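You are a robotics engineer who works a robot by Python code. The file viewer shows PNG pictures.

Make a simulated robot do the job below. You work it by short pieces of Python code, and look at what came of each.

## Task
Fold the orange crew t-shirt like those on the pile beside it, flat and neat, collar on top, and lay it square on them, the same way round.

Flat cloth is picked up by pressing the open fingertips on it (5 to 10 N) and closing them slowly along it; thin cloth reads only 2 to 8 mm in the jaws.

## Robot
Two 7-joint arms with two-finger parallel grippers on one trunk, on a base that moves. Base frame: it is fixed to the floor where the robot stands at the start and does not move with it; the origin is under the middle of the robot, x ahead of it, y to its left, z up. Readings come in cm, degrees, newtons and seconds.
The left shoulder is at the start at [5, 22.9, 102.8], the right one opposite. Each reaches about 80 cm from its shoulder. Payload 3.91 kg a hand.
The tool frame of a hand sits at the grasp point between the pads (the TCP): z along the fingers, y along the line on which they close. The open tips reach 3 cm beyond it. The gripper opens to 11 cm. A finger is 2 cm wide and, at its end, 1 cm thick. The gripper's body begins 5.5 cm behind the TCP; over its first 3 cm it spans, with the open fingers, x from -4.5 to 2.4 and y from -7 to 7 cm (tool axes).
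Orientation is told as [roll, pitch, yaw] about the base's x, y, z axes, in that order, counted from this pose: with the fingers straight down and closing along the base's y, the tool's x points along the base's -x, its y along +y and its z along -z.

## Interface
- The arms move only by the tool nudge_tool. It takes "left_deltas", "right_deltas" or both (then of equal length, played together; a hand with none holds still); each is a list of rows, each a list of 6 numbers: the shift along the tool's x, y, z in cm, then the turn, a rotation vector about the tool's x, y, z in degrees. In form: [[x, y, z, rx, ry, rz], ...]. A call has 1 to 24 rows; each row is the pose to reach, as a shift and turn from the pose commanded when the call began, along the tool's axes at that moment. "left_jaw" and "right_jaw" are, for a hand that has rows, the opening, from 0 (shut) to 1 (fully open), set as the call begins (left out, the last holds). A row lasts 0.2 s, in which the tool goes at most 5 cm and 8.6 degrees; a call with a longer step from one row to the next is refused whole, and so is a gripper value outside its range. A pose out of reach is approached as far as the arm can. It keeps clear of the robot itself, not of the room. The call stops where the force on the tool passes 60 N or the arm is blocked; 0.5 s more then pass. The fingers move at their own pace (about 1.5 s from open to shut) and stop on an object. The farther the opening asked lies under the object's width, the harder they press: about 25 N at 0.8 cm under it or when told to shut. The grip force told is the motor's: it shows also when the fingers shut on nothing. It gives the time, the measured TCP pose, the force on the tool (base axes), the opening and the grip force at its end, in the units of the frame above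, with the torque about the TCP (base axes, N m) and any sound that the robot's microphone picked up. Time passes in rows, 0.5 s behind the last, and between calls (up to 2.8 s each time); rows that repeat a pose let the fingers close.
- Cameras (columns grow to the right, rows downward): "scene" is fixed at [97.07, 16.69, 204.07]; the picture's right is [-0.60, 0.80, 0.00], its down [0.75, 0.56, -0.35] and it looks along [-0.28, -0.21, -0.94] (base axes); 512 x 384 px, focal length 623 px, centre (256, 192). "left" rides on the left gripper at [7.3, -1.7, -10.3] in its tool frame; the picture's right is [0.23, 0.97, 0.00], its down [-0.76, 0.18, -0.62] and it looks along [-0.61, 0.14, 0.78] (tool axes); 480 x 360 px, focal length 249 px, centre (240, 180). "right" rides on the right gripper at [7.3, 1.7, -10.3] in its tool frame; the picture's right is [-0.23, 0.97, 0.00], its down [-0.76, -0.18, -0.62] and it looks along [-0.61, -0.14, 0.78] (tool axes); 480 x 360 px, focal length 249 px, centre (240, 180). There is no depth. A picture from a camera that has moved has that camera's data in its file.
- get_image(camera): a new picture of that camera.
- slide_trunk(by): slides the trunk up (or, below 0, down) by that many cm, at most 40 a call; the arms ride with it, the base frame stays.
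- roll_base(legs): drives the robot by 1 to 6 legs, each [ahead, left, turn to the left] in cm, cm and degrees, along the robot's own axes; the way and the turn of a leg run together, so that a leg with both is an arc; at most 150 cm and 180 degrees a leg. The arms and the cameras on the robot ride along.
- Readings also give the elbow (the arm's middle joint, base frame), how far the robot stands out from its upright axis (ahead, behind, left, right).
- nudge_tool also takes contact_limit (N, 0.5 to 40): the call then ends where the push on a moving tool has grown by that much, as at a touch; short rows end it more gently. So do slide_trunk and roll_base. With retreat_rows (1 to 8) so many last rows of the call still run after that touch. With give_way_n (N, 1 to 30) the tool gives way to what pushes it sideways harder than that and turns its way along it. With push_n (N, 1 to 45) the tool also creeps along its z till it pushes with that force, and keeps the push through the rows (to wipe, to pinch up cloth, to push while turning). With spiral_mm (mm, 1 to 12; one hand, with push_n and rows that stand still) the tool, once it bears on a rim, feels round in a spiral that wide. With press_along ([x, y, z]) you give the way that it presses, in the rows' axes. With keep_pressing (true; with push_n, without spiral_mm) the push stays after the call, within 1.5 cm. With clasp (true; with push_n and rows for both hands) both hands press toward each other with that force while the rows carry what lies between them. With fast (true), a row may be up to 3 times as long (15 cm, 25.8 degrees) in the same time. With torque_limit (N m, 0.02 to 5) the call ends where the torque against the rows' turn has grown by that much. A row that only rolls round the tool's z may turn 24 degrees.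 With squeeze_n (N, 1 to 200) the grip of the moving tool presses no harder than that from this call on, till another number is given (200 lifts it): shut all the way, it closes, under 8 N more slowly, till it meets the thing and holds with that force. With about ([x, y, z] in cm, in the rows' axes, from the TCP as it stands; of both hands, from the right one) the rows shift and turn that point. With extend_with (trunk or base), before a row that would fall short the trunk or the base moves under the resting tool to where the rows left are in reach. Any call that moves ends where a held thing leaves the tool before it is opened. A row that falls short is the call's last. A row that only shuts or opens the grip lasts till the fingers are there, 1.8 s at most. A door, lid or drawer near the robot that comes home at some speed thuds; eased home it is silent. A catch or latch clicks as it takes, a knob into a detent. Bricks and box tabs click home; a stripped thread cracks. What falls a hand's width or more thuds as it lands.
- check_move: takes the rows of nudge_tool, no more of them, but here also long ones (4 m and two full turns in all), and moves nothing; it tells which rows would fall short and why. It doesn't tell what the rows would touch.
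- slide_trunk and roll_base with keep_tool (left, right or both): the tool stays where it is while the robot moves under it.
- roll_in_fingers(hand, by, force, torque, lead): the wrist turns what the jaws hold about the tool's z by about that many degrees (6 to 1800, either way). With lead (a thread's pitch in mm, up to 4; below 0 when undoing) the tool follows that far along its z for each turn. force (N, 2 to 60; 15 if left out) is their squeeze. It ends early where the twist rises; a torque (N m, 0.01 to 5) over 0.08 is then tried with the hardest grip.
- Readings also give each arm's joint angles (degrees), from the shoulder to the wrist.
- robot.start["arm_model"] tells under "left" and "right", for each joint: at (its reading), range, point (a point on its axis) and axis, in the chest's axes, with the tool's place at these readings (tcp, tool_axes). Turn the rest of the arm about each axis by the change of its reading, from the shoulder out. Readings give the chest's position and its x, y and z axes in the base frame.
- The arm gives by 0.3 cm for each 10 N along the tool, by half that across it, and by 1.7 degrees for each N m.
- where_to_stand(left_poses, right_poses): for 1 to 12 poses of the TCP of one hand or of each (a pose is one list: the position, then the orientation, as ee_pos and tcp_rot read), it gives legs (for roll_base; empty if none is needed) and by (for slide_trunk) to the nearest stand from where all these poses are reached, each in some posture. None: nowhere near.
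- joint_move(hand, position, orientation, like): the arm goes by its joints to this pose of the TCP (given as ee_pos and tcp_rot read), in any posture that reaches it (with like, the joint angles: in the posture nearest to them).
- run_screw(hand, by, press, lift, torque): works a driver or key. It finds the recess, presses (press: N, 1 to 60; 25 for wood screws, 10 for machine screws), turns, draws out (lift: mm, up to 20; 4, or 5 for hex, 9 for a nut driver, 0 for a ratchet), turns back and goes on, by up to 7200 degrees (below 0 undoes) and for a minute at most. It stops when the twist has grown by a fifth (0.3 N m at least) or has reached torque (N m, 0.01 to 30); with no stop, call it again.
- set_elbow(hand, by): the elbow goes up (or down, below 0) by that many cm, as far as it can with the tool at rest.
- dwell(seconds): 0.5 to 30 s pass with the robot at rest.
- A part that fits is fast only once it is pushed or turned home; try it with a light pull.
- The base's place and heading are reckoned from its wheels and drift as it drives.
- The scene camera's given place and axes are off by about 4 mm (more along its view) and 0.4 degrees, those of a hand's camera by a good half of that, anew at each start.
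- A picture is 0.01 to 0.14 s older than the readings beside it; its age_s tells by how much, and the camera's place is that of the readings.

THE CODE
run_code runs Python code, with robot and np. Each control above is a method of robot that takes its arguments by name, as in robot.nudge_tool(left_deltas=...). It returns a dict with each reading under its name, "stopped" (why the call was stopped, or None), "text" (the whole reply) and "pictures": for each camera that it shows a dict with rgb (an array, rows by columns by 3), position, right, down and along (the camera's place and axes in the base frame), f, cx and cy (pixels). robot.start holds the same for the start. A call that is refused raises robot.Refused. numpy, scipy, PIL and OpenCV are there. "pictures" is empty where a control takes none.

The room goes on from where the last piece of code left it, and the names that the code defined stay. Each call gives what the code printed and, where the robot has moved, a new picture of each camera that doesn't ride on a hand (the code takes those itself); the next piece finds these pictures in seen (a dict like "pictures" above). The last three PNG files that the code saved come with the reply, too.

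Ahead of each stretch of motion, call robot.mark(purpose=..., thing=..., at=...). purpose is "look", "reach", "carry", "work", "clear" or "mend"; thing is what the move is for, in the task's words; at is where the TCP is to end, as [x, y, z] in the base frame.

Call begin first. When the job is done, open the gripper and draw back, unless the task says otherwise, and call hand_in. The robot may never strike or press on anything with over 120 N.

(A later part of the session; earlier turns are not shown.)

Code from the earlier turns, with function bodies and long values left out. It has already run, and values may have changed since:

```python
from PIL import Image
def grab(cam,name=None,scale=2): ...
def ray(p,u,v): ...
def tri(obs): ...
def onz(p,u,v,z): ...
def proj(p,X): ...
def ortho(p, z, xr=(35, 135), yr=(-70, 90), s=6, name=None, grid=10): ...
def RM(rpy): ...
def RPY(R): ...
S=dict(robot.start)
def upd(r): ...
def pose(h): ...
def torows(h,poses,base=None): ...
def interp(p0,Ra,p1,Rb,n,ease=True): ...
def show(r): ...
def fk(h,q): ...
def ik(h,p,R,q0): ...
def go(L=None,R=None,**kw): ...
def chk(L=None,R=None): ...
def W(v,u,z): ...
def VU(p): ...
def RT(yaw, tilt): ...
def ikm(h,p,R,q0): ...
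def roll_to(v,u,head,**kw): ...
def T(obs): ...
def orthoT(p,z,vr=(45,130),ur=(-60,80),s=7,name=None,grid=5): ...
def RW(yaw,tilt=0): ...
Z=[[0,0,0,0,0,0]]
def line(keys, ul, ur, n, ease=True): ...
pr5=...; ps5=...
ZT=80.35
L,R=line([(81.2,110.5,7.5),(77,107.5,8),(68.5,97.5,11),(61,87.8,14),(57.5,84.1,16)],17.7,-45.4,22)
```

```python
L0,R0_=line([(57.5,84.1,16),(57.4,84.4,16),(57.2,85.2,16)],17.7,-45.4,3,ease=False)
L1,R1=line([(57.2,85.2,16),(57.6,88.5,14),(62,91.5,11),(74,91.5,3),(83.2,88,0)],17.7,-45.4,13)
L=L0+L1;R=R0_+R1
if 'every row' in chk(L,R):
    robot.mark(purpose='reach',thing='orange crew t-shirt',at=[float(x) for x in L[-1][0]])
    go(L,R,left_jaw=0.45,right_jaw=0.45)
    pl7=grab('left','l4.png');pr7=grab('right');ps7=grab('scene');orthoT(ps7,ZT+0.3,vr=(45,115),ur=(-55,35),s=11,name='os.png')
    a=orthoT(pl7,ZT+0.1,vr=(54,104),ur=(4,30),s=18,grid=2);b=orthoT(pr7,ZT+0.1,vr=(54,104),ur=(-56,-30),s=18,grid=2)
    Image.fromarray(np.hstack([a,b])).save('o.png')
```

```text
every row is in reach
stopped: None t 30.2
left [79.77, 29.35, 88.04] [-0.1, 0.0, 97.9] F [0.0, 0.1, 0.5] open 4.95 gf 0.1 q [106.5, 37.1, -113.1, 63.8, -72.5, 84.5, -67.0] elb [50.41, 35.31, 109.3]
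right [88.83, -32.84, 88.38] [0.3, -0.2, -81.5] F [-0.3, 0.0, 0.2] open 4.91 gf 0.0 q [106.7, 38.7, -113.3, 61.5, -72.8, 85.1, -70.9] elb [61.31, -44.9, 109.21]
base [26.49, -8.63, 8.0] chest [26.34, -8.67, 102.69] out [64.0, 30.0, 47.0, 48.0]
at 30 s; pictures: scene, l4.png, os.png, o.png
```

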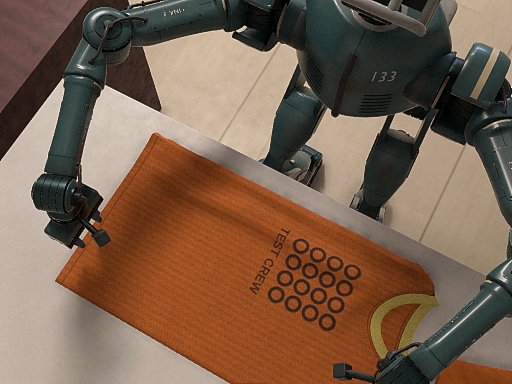

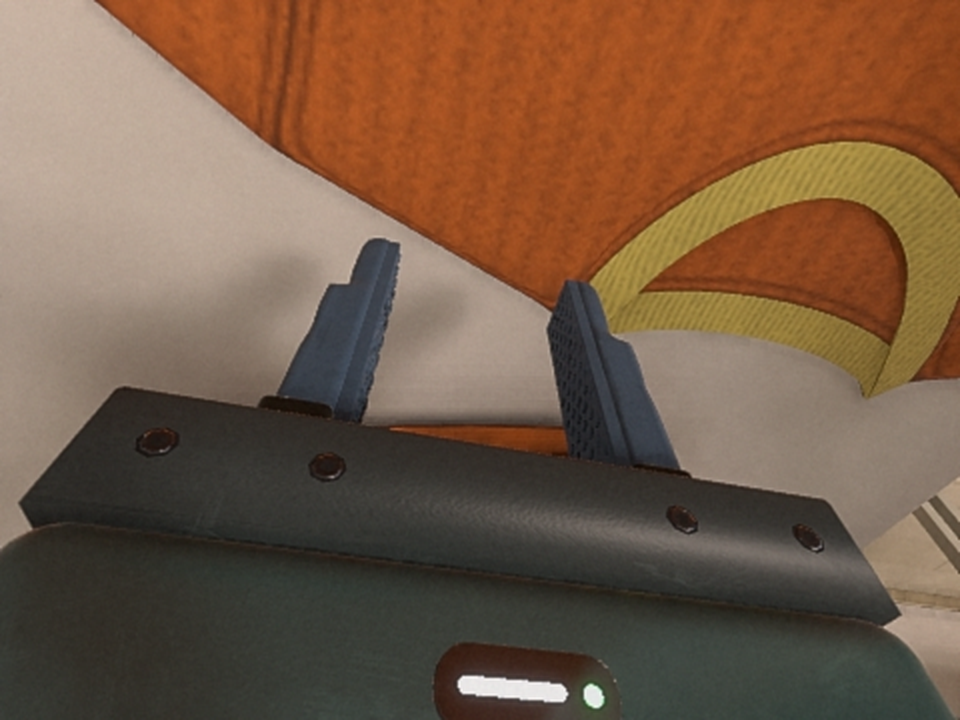

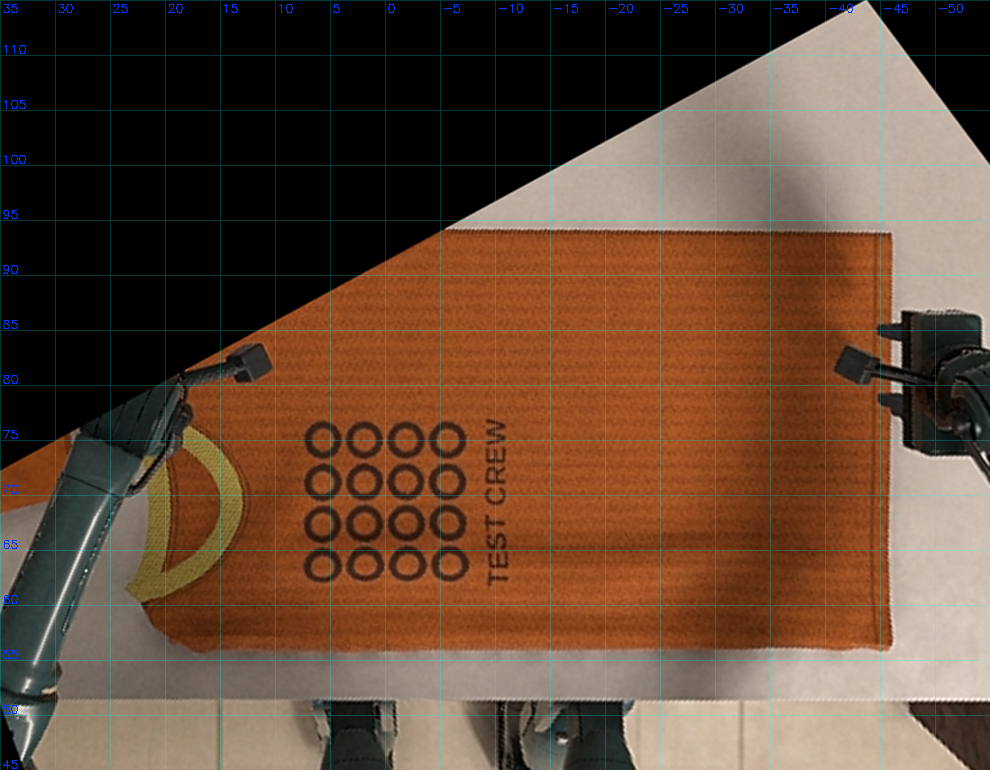

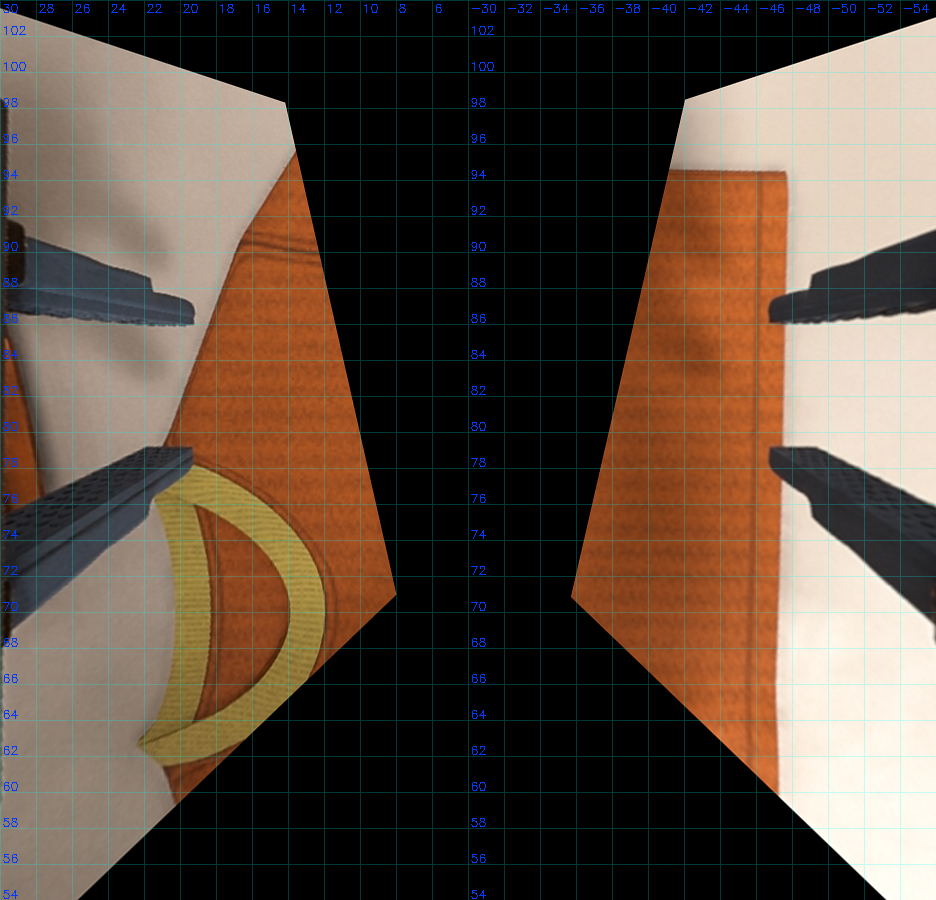

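```python
UL,UR=17.0,-45.8
L=interp(*pose('left'),W(83.2,UL,84.1),RW(90),3);R=interp(*pose('right'),W(83.2,UR,84.4),RW(-90),3)
robot.mark(purpose='reach',thing='orange crew t-shirt',at=[float(x) for x in W(83.2,UL,83.2)])
go(L,R)
r=upd(robot.nudge_tool(left_deltas=Z*6,right_deltas=Z*6,push_n=7));show(r)
if min(r['left_contact_force'][2],r['right_contact_force'][2])>4.5:
    robot.mark(purpose='work',thing='orange crew t-shirt',at=[float(x) for x in W(83.2,UL,83.2)])
    r=upd(robot.nudge_tool(left_deltas=Z*9,right_deltas=Z*9,push_n=7,left_jaw=0,right_jaw=0,squeeze_n=7.5));show(r)
pl8=grab('left','l4.png');pr8=grab('right','r4.png');ps8=grab('scene');orthoT(ps8,ZT+0.3,vr=(45,115),ur=(-55,35),s=11,name='os.png');
```

```text
stopped: None t 31.2
left [79.87, 28.94, 84.08] [-0.1, -0.1, 98.5] F [-0.2, 0.3, 0.2] open 4.95 gf 0.0 q [103.6, 36.5, -115.7, 64.5, -72.5, 79.3, -65.7] elb [50.89, 35.08, 107.99]
right [88.9, -33.38, 84.39] [0.1, 0.2, -81.5] F [0.2, 0.2, 0.3] open 4.91 gf 0.0 q [103.8, 39.1, -116.1, 61.7, -72.1, 80.1, -71.7] elb [61.5, -45.1, 107.91]
base [26.49, -8.63, 8.0] chest [26.35, -8.66, 102.73] out [64.0, 30.0, 47.0, 48.0]
stopped: None t 32.5
left [79.86, 28.89, 83.16] [-0.2, 0.0, 98.5] F [0.0, 0.3, 6.4] open 4.95 gf 0.0 q [102.5, 36.4, -115.6, 64.4, -72.9, 78.3, -65.7] elb [51.0, 35.1, 107.51]
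right [88.88, -33.39, 83.62] [0.3, 0.2, -81.5] F [-0.7, -0.4, 6.9] open 4.93 gf 0.2 q [102.8, 39.1, -116.0, 61.7, -72.5, 79.0, -71.6] elb [61.59, -45.08, 107.51]
base [26.49, -8.63, 8.0] chest [26.25, -8.69, 102.77] out [64.0, 30.0, 47.0, 48.0]
stopped: None t 38.1
left [79.89, 28.86, 83.15] [-0.1, 0.0, 98.6] F [0.1, -0.8, 6.7] open 0.42 gf 8.6 q [102.4, 36.4, -115.4, 64.2, -72.9, 78.5, -65.7] elb [51.0, 35.1, 107.51]
right [88.89, -33.27, 83.62] [0.5, 0.1, -81.6] F [1.3, 0.4, 6.9] open 0.42 gf 7.7 q [102.8, 39.1, -115.8, 62.0, -72.8, 79.0, -71.2] elb [61.59, -45.08, 107.51]
base [26.49, -8.63, 8.0] chest [26.26, -8.69, 102.75] out [64.0, 30.0, 47.0, 48.0]
at 38 s; pictures: scene, l4.png, r4.png, os.png
```

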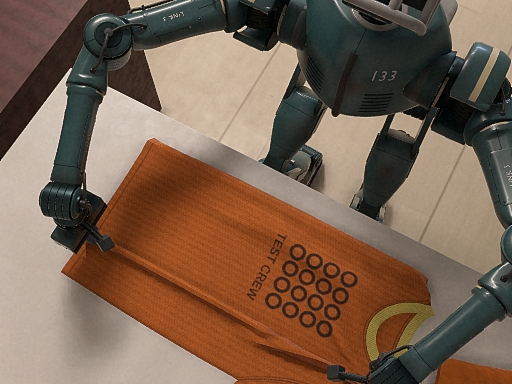

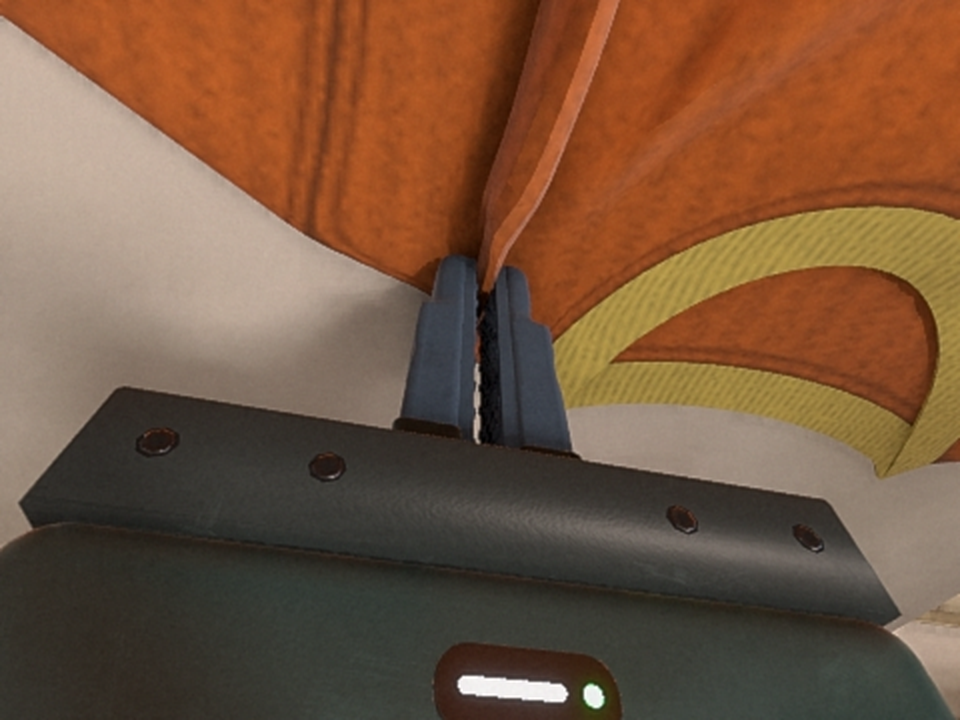

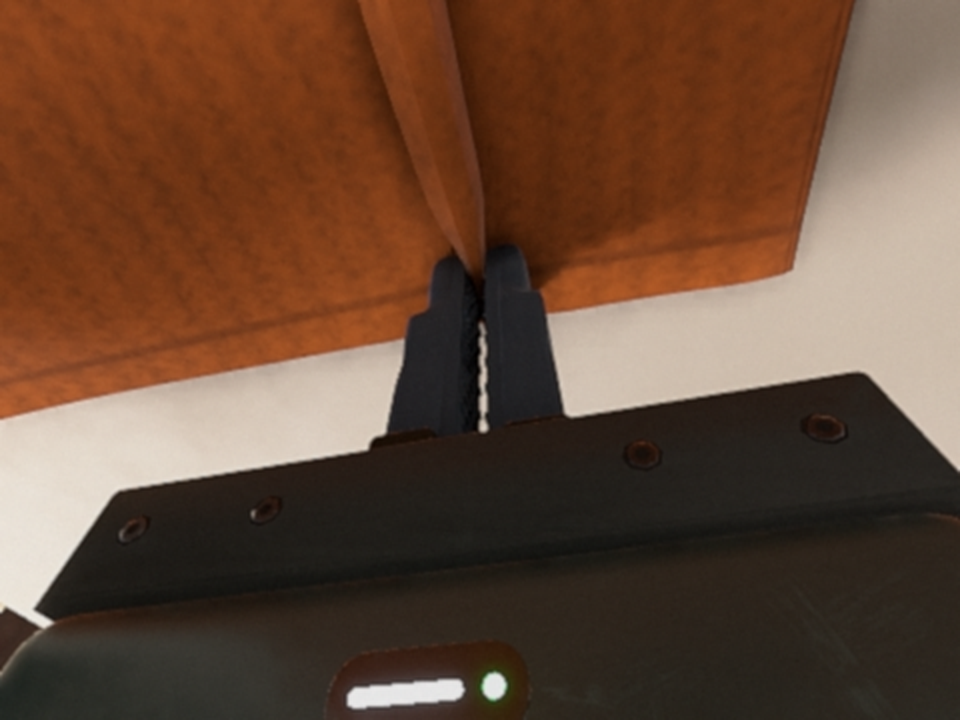

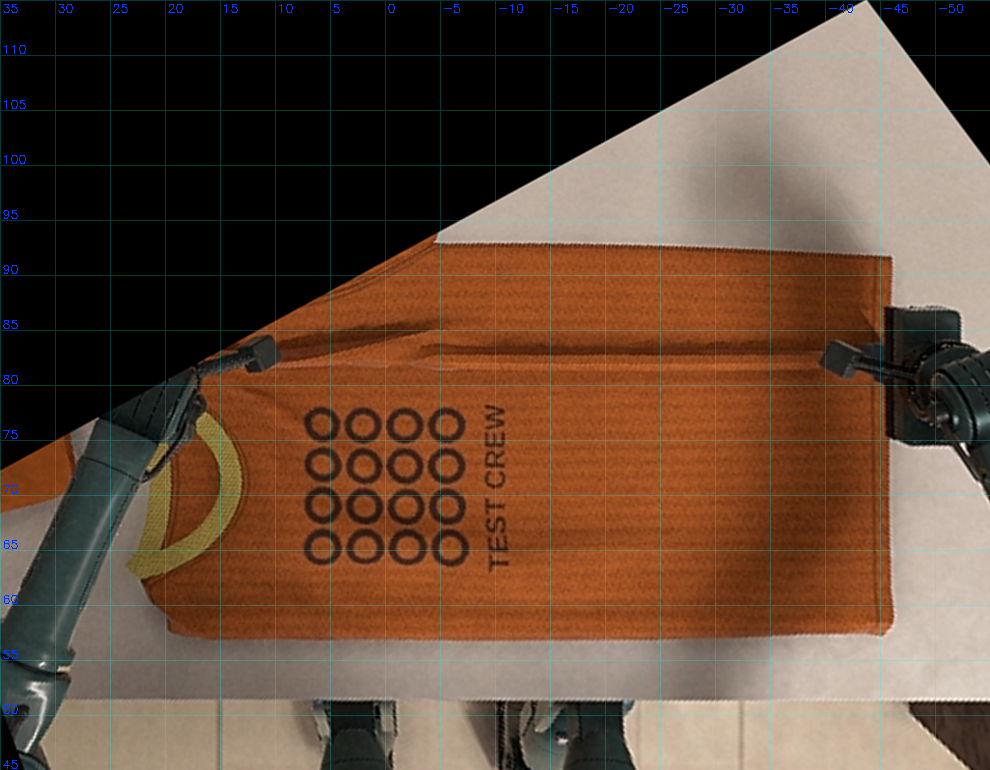

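```python
def tips(keys): return [(v-3*np.sin(np.radians(t)),80.2+h+3*np.cos(np.radians(t)),t) for v,h,t in keys]
L,R=line(tips([(83.2,0,0),(81.8,8,0),(77.7,16,2),(70.5,22.5,5),(63,25.5,8),(58.5,26,10)]),UL,UR,20)
L=[pose('left')]+L;R=[pose('right')]+R
if 'every row' in chk(L,R):
    robot.mark(purpose='work',thing='orange crew t-shirt',at=[float(x) for x in L[-1][0]])
    go(L,R,squeeze_n=200)
    pl9=grab('left','l4.png');pr9=grab('right','r4.png');ps9=grab('scene','s.png')
```

```text
every row is in reach
stopped: None t 42.9
left [55.01, 25.21, 108.74] [-9.6, 0.0, 98.3] F [0.2, -0.3, -0.1] open 0.35 gf 25.3 q [146.6, 66.5, -104.0, 115.8, -60.1, 108.2, -38.0] elb [32.2, 43.18, 114.2]
right [64.23, -36.9, 109.24] [9.3, -0.1, -81.8] F [-0.4, 0.5, -0.7] open 0.35 gf 24.9 q [146.4, 70.5, -103.7, 112.2, -63.2, 112.4, -44.9] elb [45.6, -57.92, 112.58]
base [26.49, -8.63, 8.0] chest [26.34, -8.65, 102.69] out [38.0, 30.0, 57.0, 58.0]
at 44 s; pictures: scene, l4.png, r4.png, s.png
```

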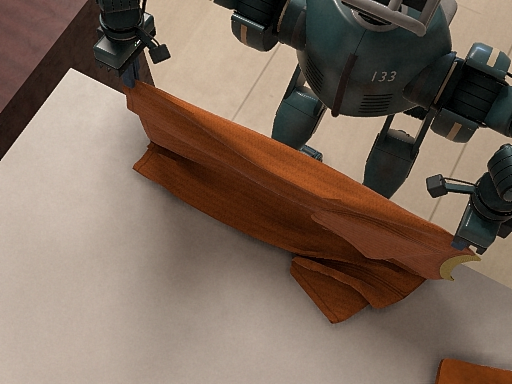

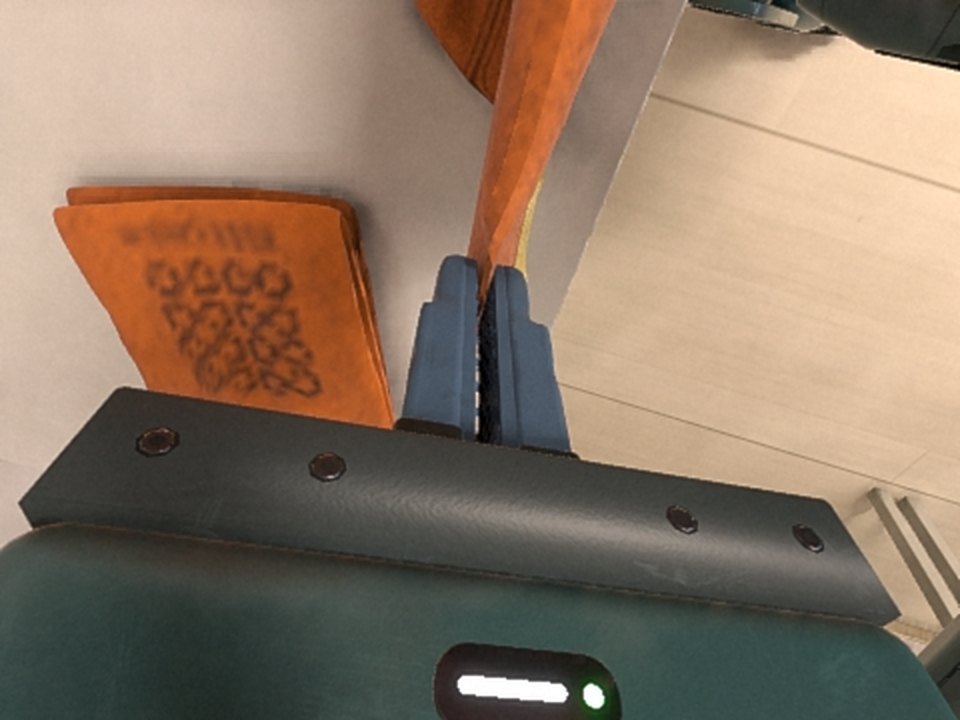

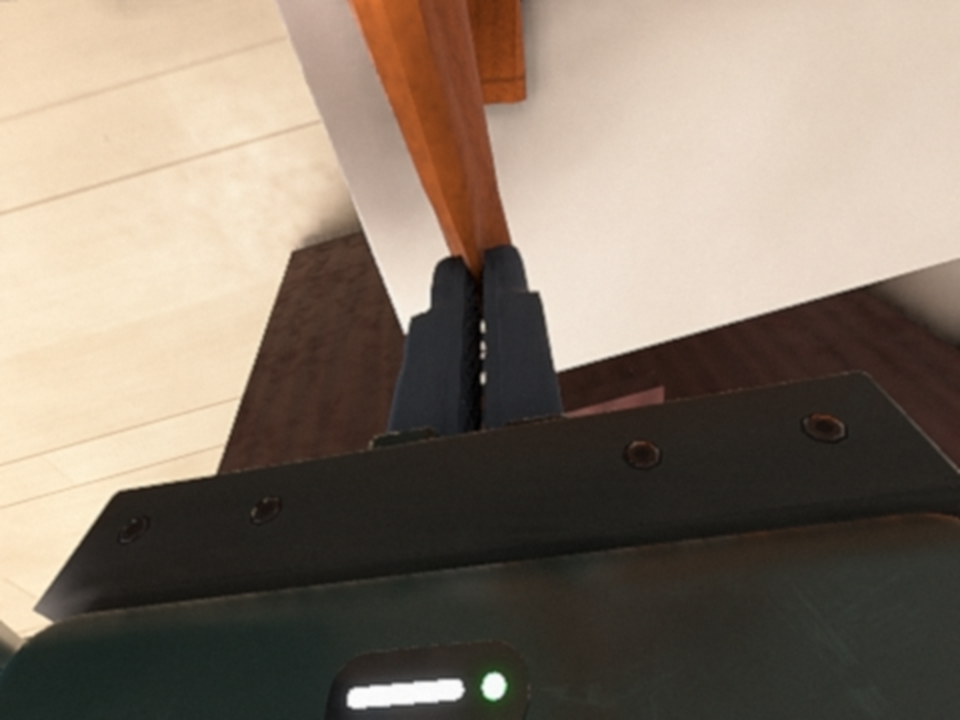

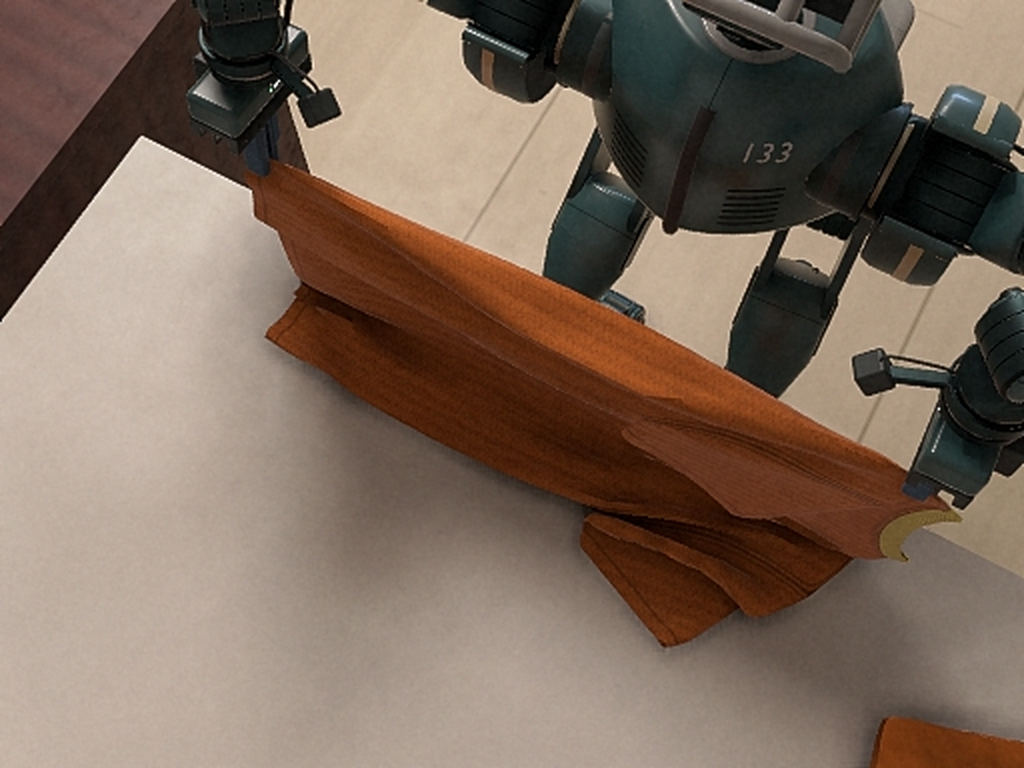

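```python
orthoT(ps9,ZT+0.2,vr=(35,90),ur=(-60,35),s=11,name='os.png')
Image.fromarray(ps9['rgb']).crop((270,180,490,340)).resize((1100,800),Image.BICUBIC).save('c.png')
Image.fromarray(ps9['rgb']).crop((110,60,330,260)).resize((1100,1000),Image.BICUBIC).save('d.png')
print(VU(onz(pr9,526/2,100/2,ZT)))
```

```text
[ 66.15080751 -46.8420479   80.35      ]
at 44 s; pictures: os.png, c.png, d.png
```

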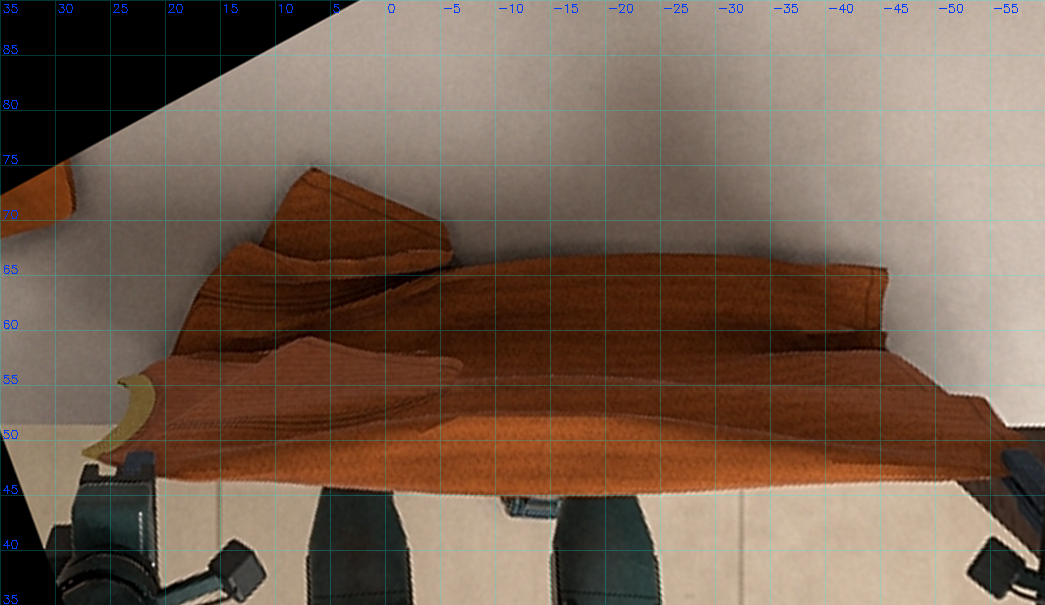

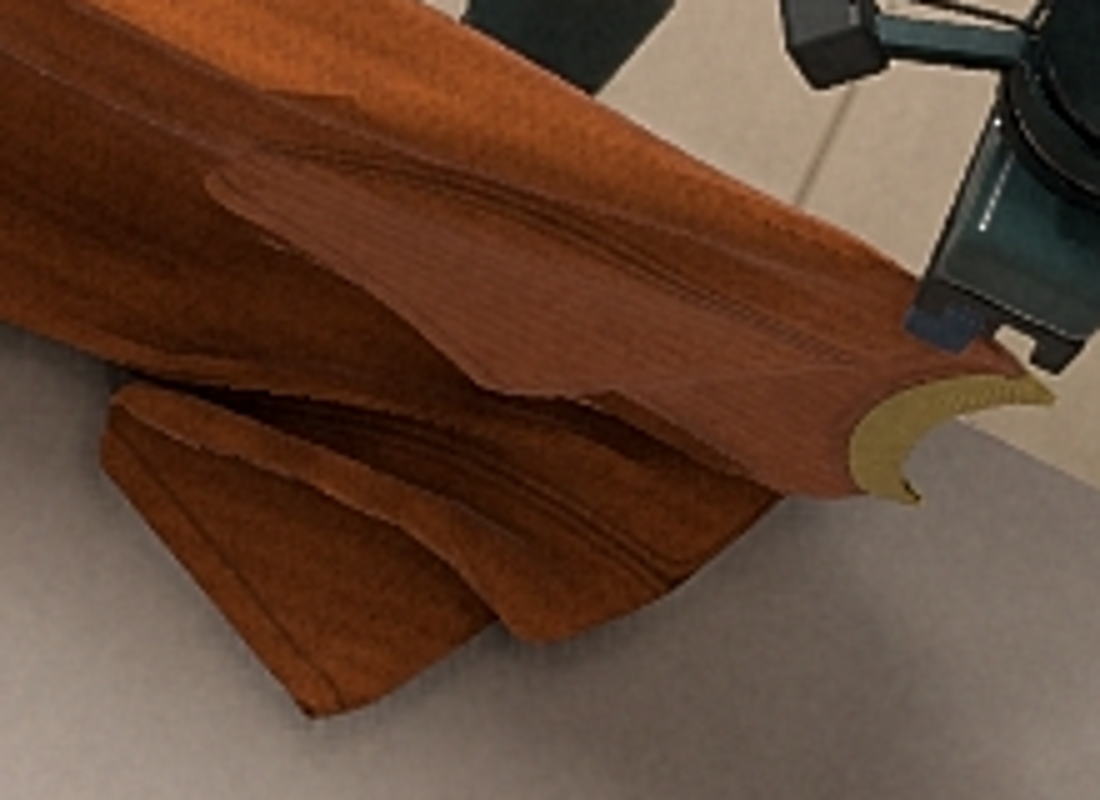

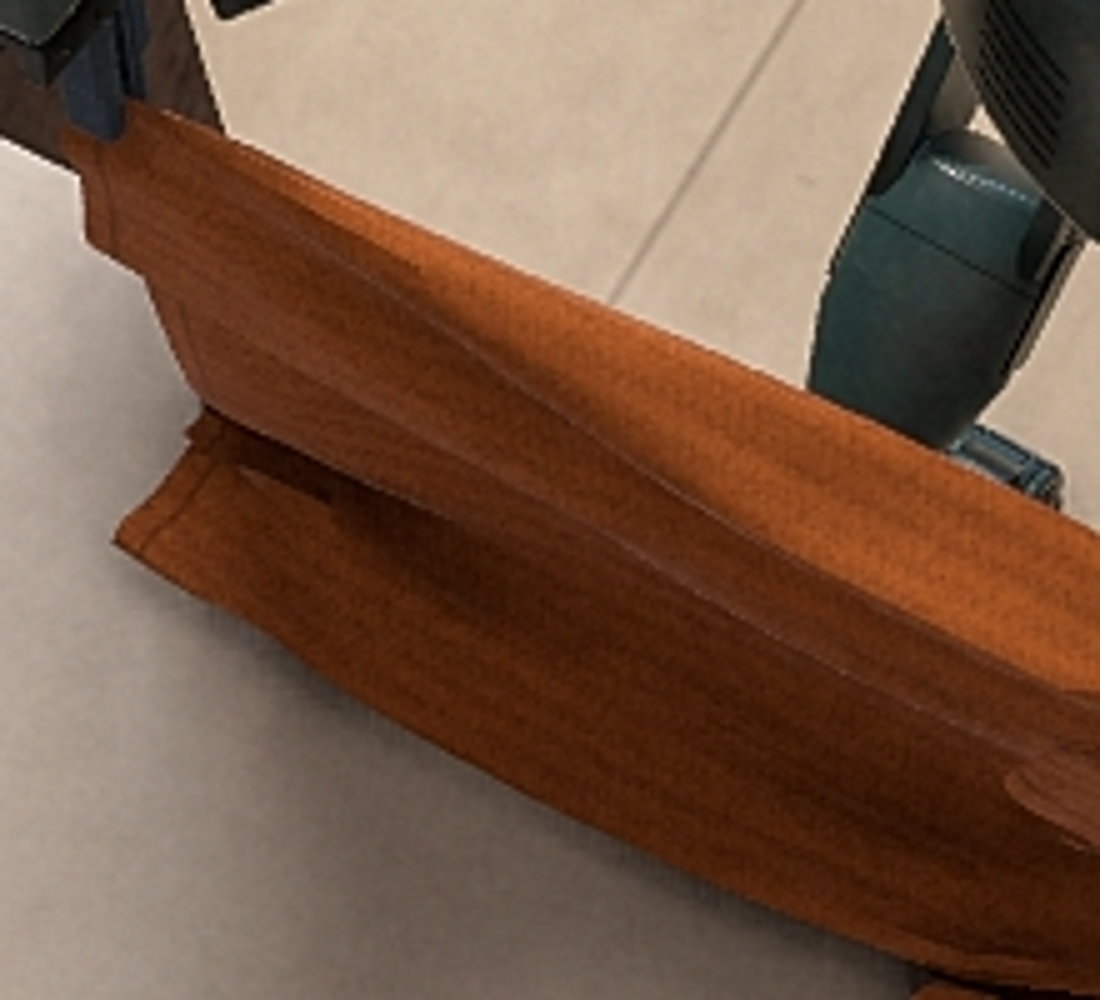

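```python
Lu,Ru=line(tips([(58.5,26,10),(64,35,20),(75,46,35),(85.5,52.5,45)]),UL,UR,15)
Ld,Rd=line(tips([(85.5,52.5,45),(82,50,43),(69,38.5,30),(59,29.5,20),(55,25.7,17)]),UL,UR,18)
Le,Re=line(tips([(55,25.7,17),(56,23.7,16),(66,15,5),(76,6,-8),(81.2,1.0,-16)]),UL,UR,20)
chk(Lu,Ru)
chk(Lu[2::3]+Ld[1::2]+Le[1::2],Ru[2::3]+Rd[1::2]+Re[1::2])
c=np.array(S['chest position']);A=np.array(S['chest axes'])
for h,P in(('left',[Lu[-1],Ld[-1],Le[-1]]),('right',[Ru[-1],Rd[-1],Re[-1]])):
  for p,Rm in P:
    q,e,m=ikm(h,A@(p-c),A@Rm,np.array(S[h+'_joint angles']));print(h,q.round(),round(e,1),round(m))
```

```text
right hand would fall short: row 15 (row 15: the arm is stretched; short by 1.0 cm and 1.0 degrees; the last pose is in reach with the trunk moved by 10.0 cm; with extend_with the robot looks for a place from which the rows are in reach)
right hand would fall short: row 5 (row 5: joint 4 at its end (1 is at the shoulder); short by 1.1 cm and 1.0 degrees; another posture of the arm reaches the last pose; with extend_with the robot looks for a place from which the rows are in reach)
left [139.  14. -95.  15. -86.  93. -89.] 0.0 13
left [148.  73. -96. 126. -60. 109. -33.] 0.0 6
left [  98.   28. -113.   46.  -67.   97.  -74.] 0.0 18
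right [139.  13. -93.   8. -88.  93. -96.] 0.6 6
right [148.  79. -96. 123. -63. 114. -41.] 0.0 1
right [  98.   29. -113.   41.  -68.   99.  -81.] 0.0 16
at 44 s; pictures: scene
```

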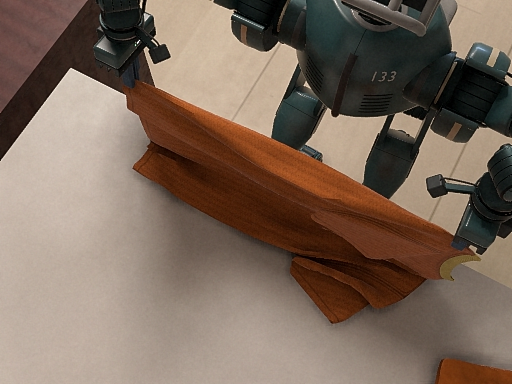

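```python
Lu,Ru=line(tips([(58.5,26,10),(64,35,22),(75,46,40),(85,52.5,54)]),UL,UR,15)
if 'every row' in chk(Lu,Ru):
    robot.mark(purpose='mend',thing='orange crew t-shirt',at=[float(x) for x in Lu[-1][0]])
    go(Lu,Ru)
    pl10=grab('left','l4.png');pr10=grab('right','r4.png');ps10=grab('scene','s.png')
```

```text
every row is in reach
stopped: None t 48.5
left [79.09, 28.58, 134.58] [-54.1, 0.0, 98.1] F [0.4, -0.4, -0.3] open 0.33 gf 25.2 q [142.4, 30.3, -97.7, 48.8, -85.5, 82.6, -71.8] elb [43.1, 30.9, 124.49]
right [88.2, -33.53, 134.87] [54.1, 0.1, -81.7] F [-3.5, 0.8, -2.7] open 0.35 gf 24.6 q [141.7, 31.6, -96.7, 43.3, -85.3, 83.1, -78.5] elb [53.61, -42.6, 124.11]
base [26.49, -8.63, 8.0] chest [26.34, -8.65, 102.66] out [61.0, 30.0, 43.0, 43.0]
at 50 s; pictures: scene, l4.png, r4.png, s.png
```

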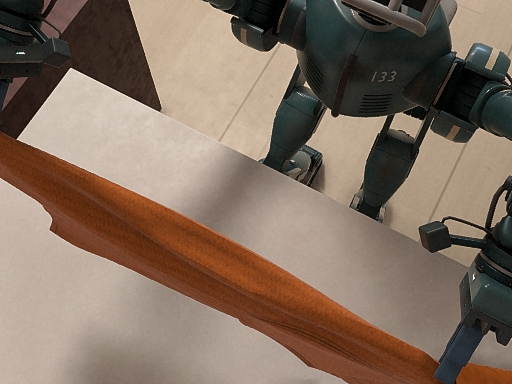

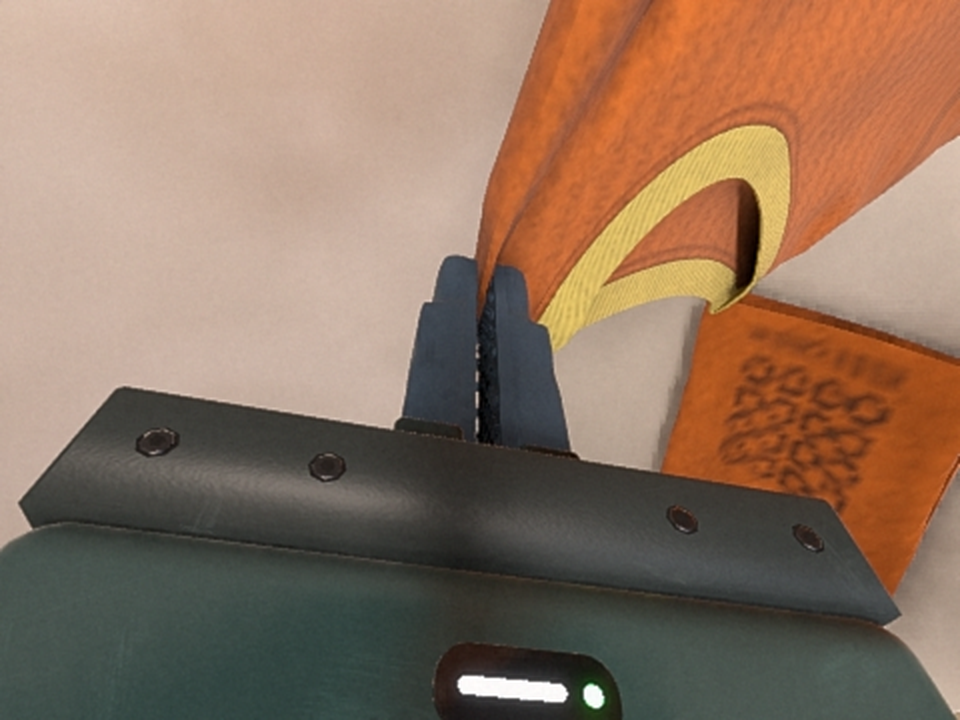

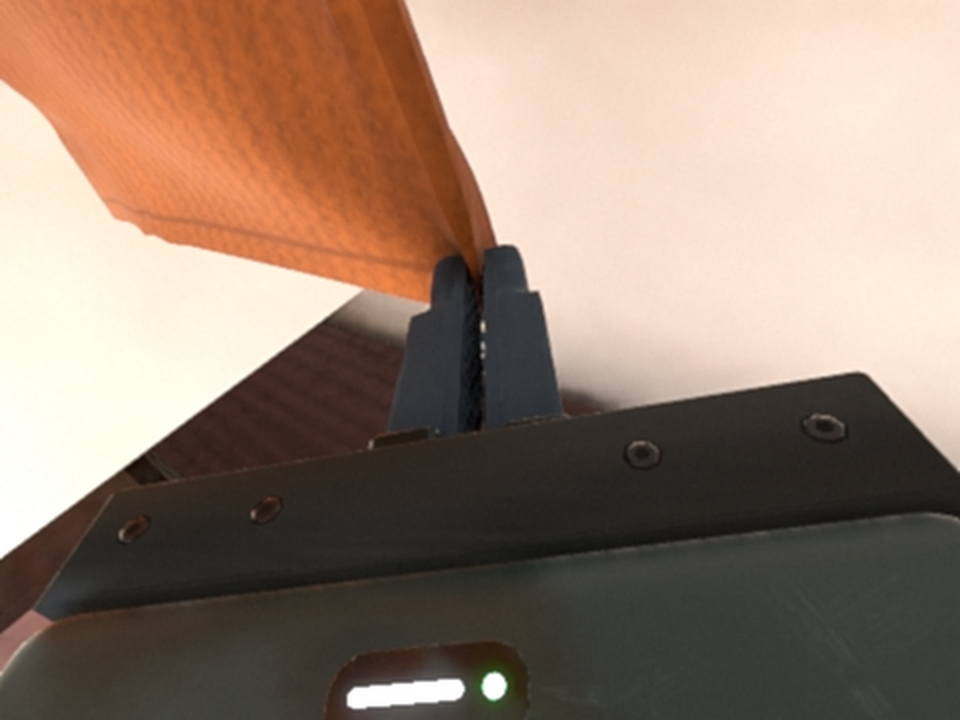

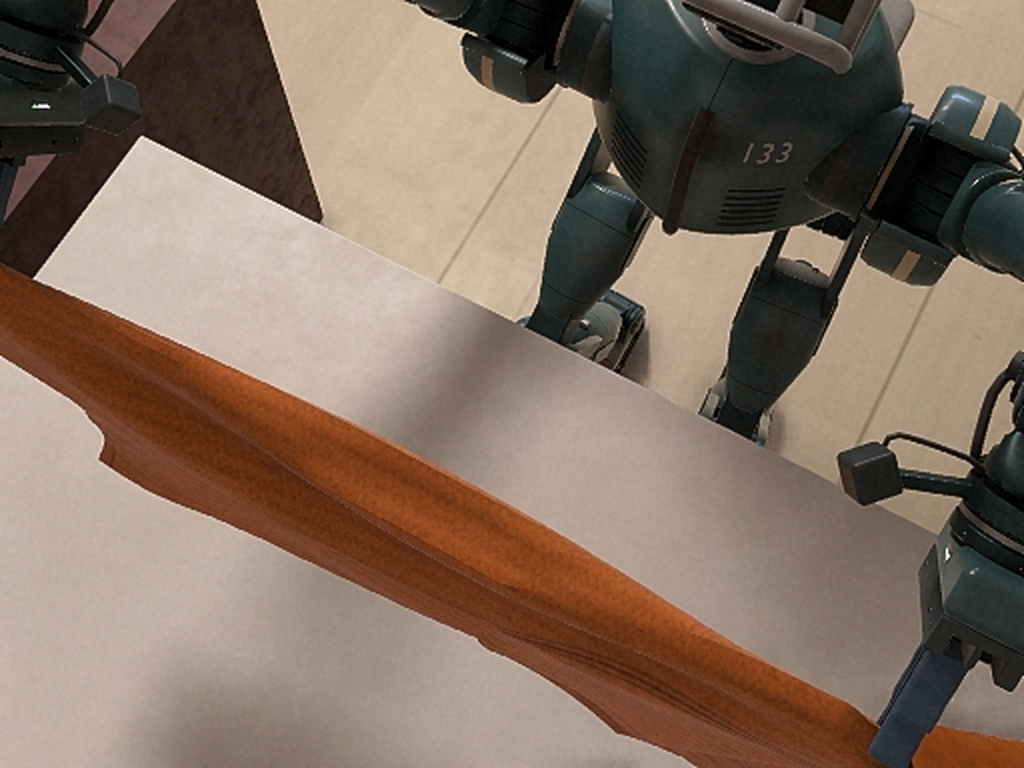

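```python
Ld,Rd=line(tips([(85,52.5,54),(81.5,50,50),(68.5,38.5,34),(59,29.7,23),(55,25.9,19)]),UL,UR,20)
if 'every row' in chk(Ld,Rd):
    robot.mark(purpose='work',thing='orange crew t-shirt',at=[float(x) for x in Ld[-1][0]])
    go(Ld,Rd)
    pl11=grab('left');pr11=grab('right','r4.png');ps11=grab('scene','s.png');orthoT(ps11,ZT+0.2,vr=(35,90),ur=(-60,35),s=11,name='os.png')
```

```text
every row is in reach
stopped: None t 54.4
left [51.08, 24.69, 108.91] [-19.2, -0.2, 98.6] F [0.2, -0.6, -0.3] open 0.33 gf 24.9 q [150.6, 74.1, -98.1, 127.2, -61.2, 108.2, -32.7] elb [29.19, 44.4, 111.7]
right [60.08, -37.47, 109.22] [19.4, 0.2, -81.5] F [-1.2, 0.7, -0.9] open 0.35 gf 24.1 q [150.9, 79.5, -98.0, 124.3, -63.9, 112.1, -40.8] elb [42.7, -59.9, 109.3]
base [26.49, -8.63, 8.0] chest [26.34, -8.67, 102.79] out [33.0, 30.0, 59.0, 59.0]
at 55 s; pictures: scene, r4.png, s.png, os.png
```

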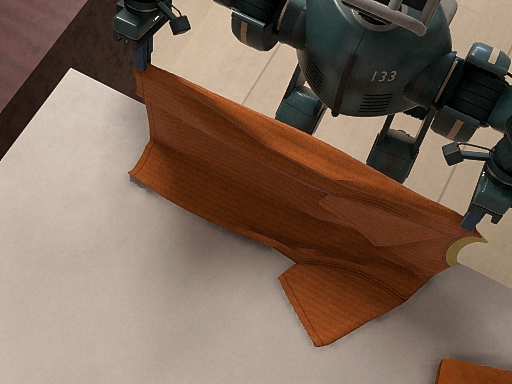

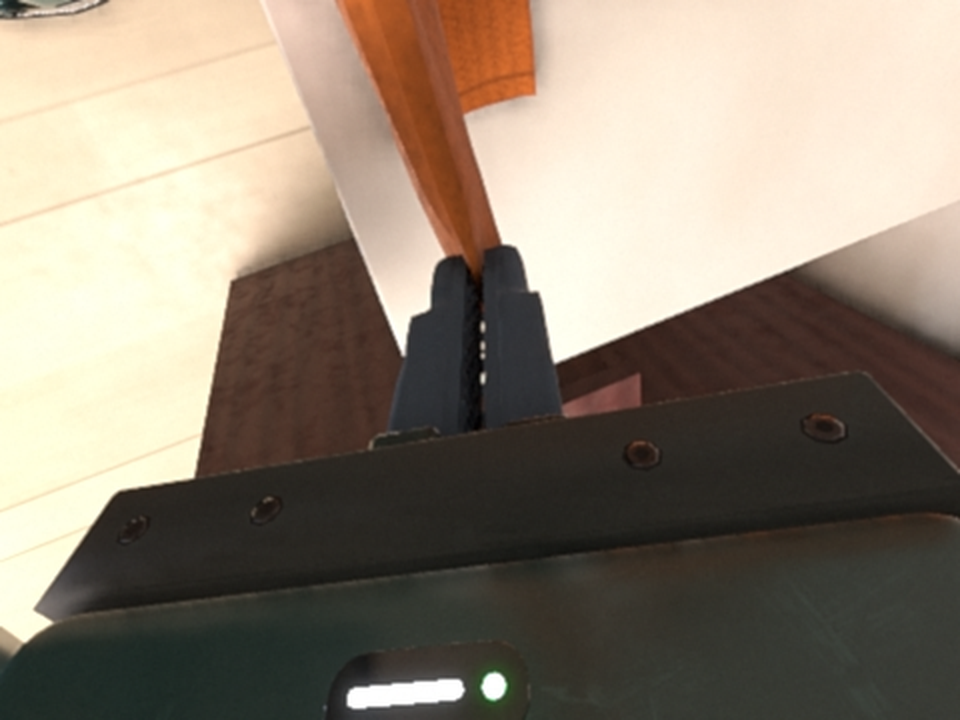

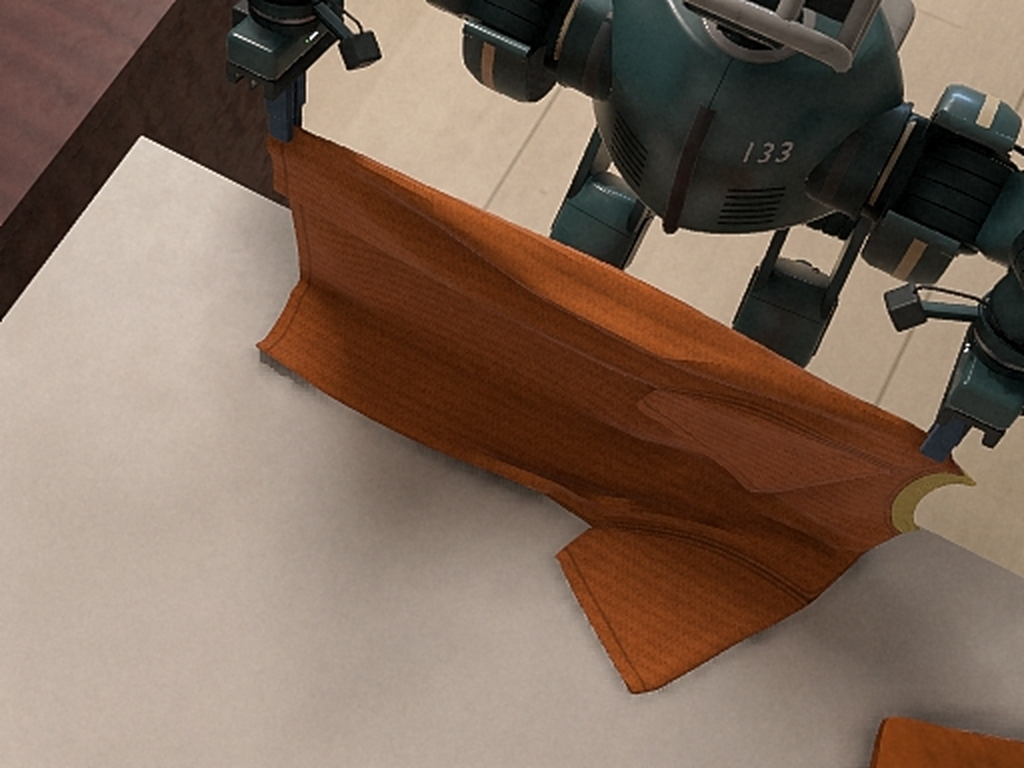

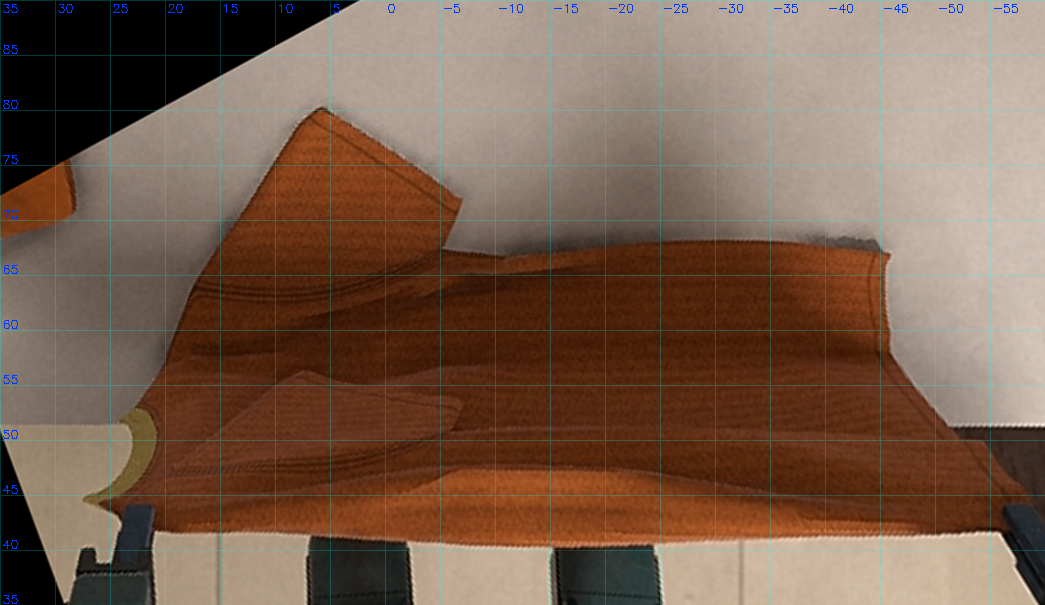

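```python
Le,Re=line(tips([(55,25.9,19),(56.3,23.8,17),(66.5,15,5),(76.5,6.2,-9),(81.9,1.0,-17)]),UL,UR,23)
if 'every row' in chk(Le,Re):
    robot.mark(purpose='work',thing='orange crew t-shirt',at=[float(x) for x in Le[-1][0]])
    go(Le,Re)
    pl12=grab('left','l4.png');pr12=grab('right','r4.png');ps12=grab('scene');orthoT(ps12,ZT+0.6,vr=(45,95),ur=(-55,35),s=11,name='os.png')
```

```text
every row is in reach
stopped: None t 60.5
left [79.39, 28.66, 84.03] [16.8, -0.2, 98.0] F [-0.2, -0.5, 0.2] open 0.33 gf 25.0 q [97.8, 24.5, -115.0, 40.2, -65.2, 98.2, -77.4] elb [54.98, 29.9, 105.8]
right [88.38, -33.62, 84.21] [-17.0, -0.2, -82.1] F [0.2, 0.7, 2.7] open 0.35 gf 24.9 q [97.3, 25.6, -116.3, 34.7, -65.5, 99.6, -83.7] elb [64.51, -38.3, 105.49]
base [26.49, -8.63, 8.0] chest [26.33, -8.65, 102.71] out [68.0, 30.0, 41.0, 41.0]
at 61 s; pictures: scene, l4.png, r4.png, os.png
```

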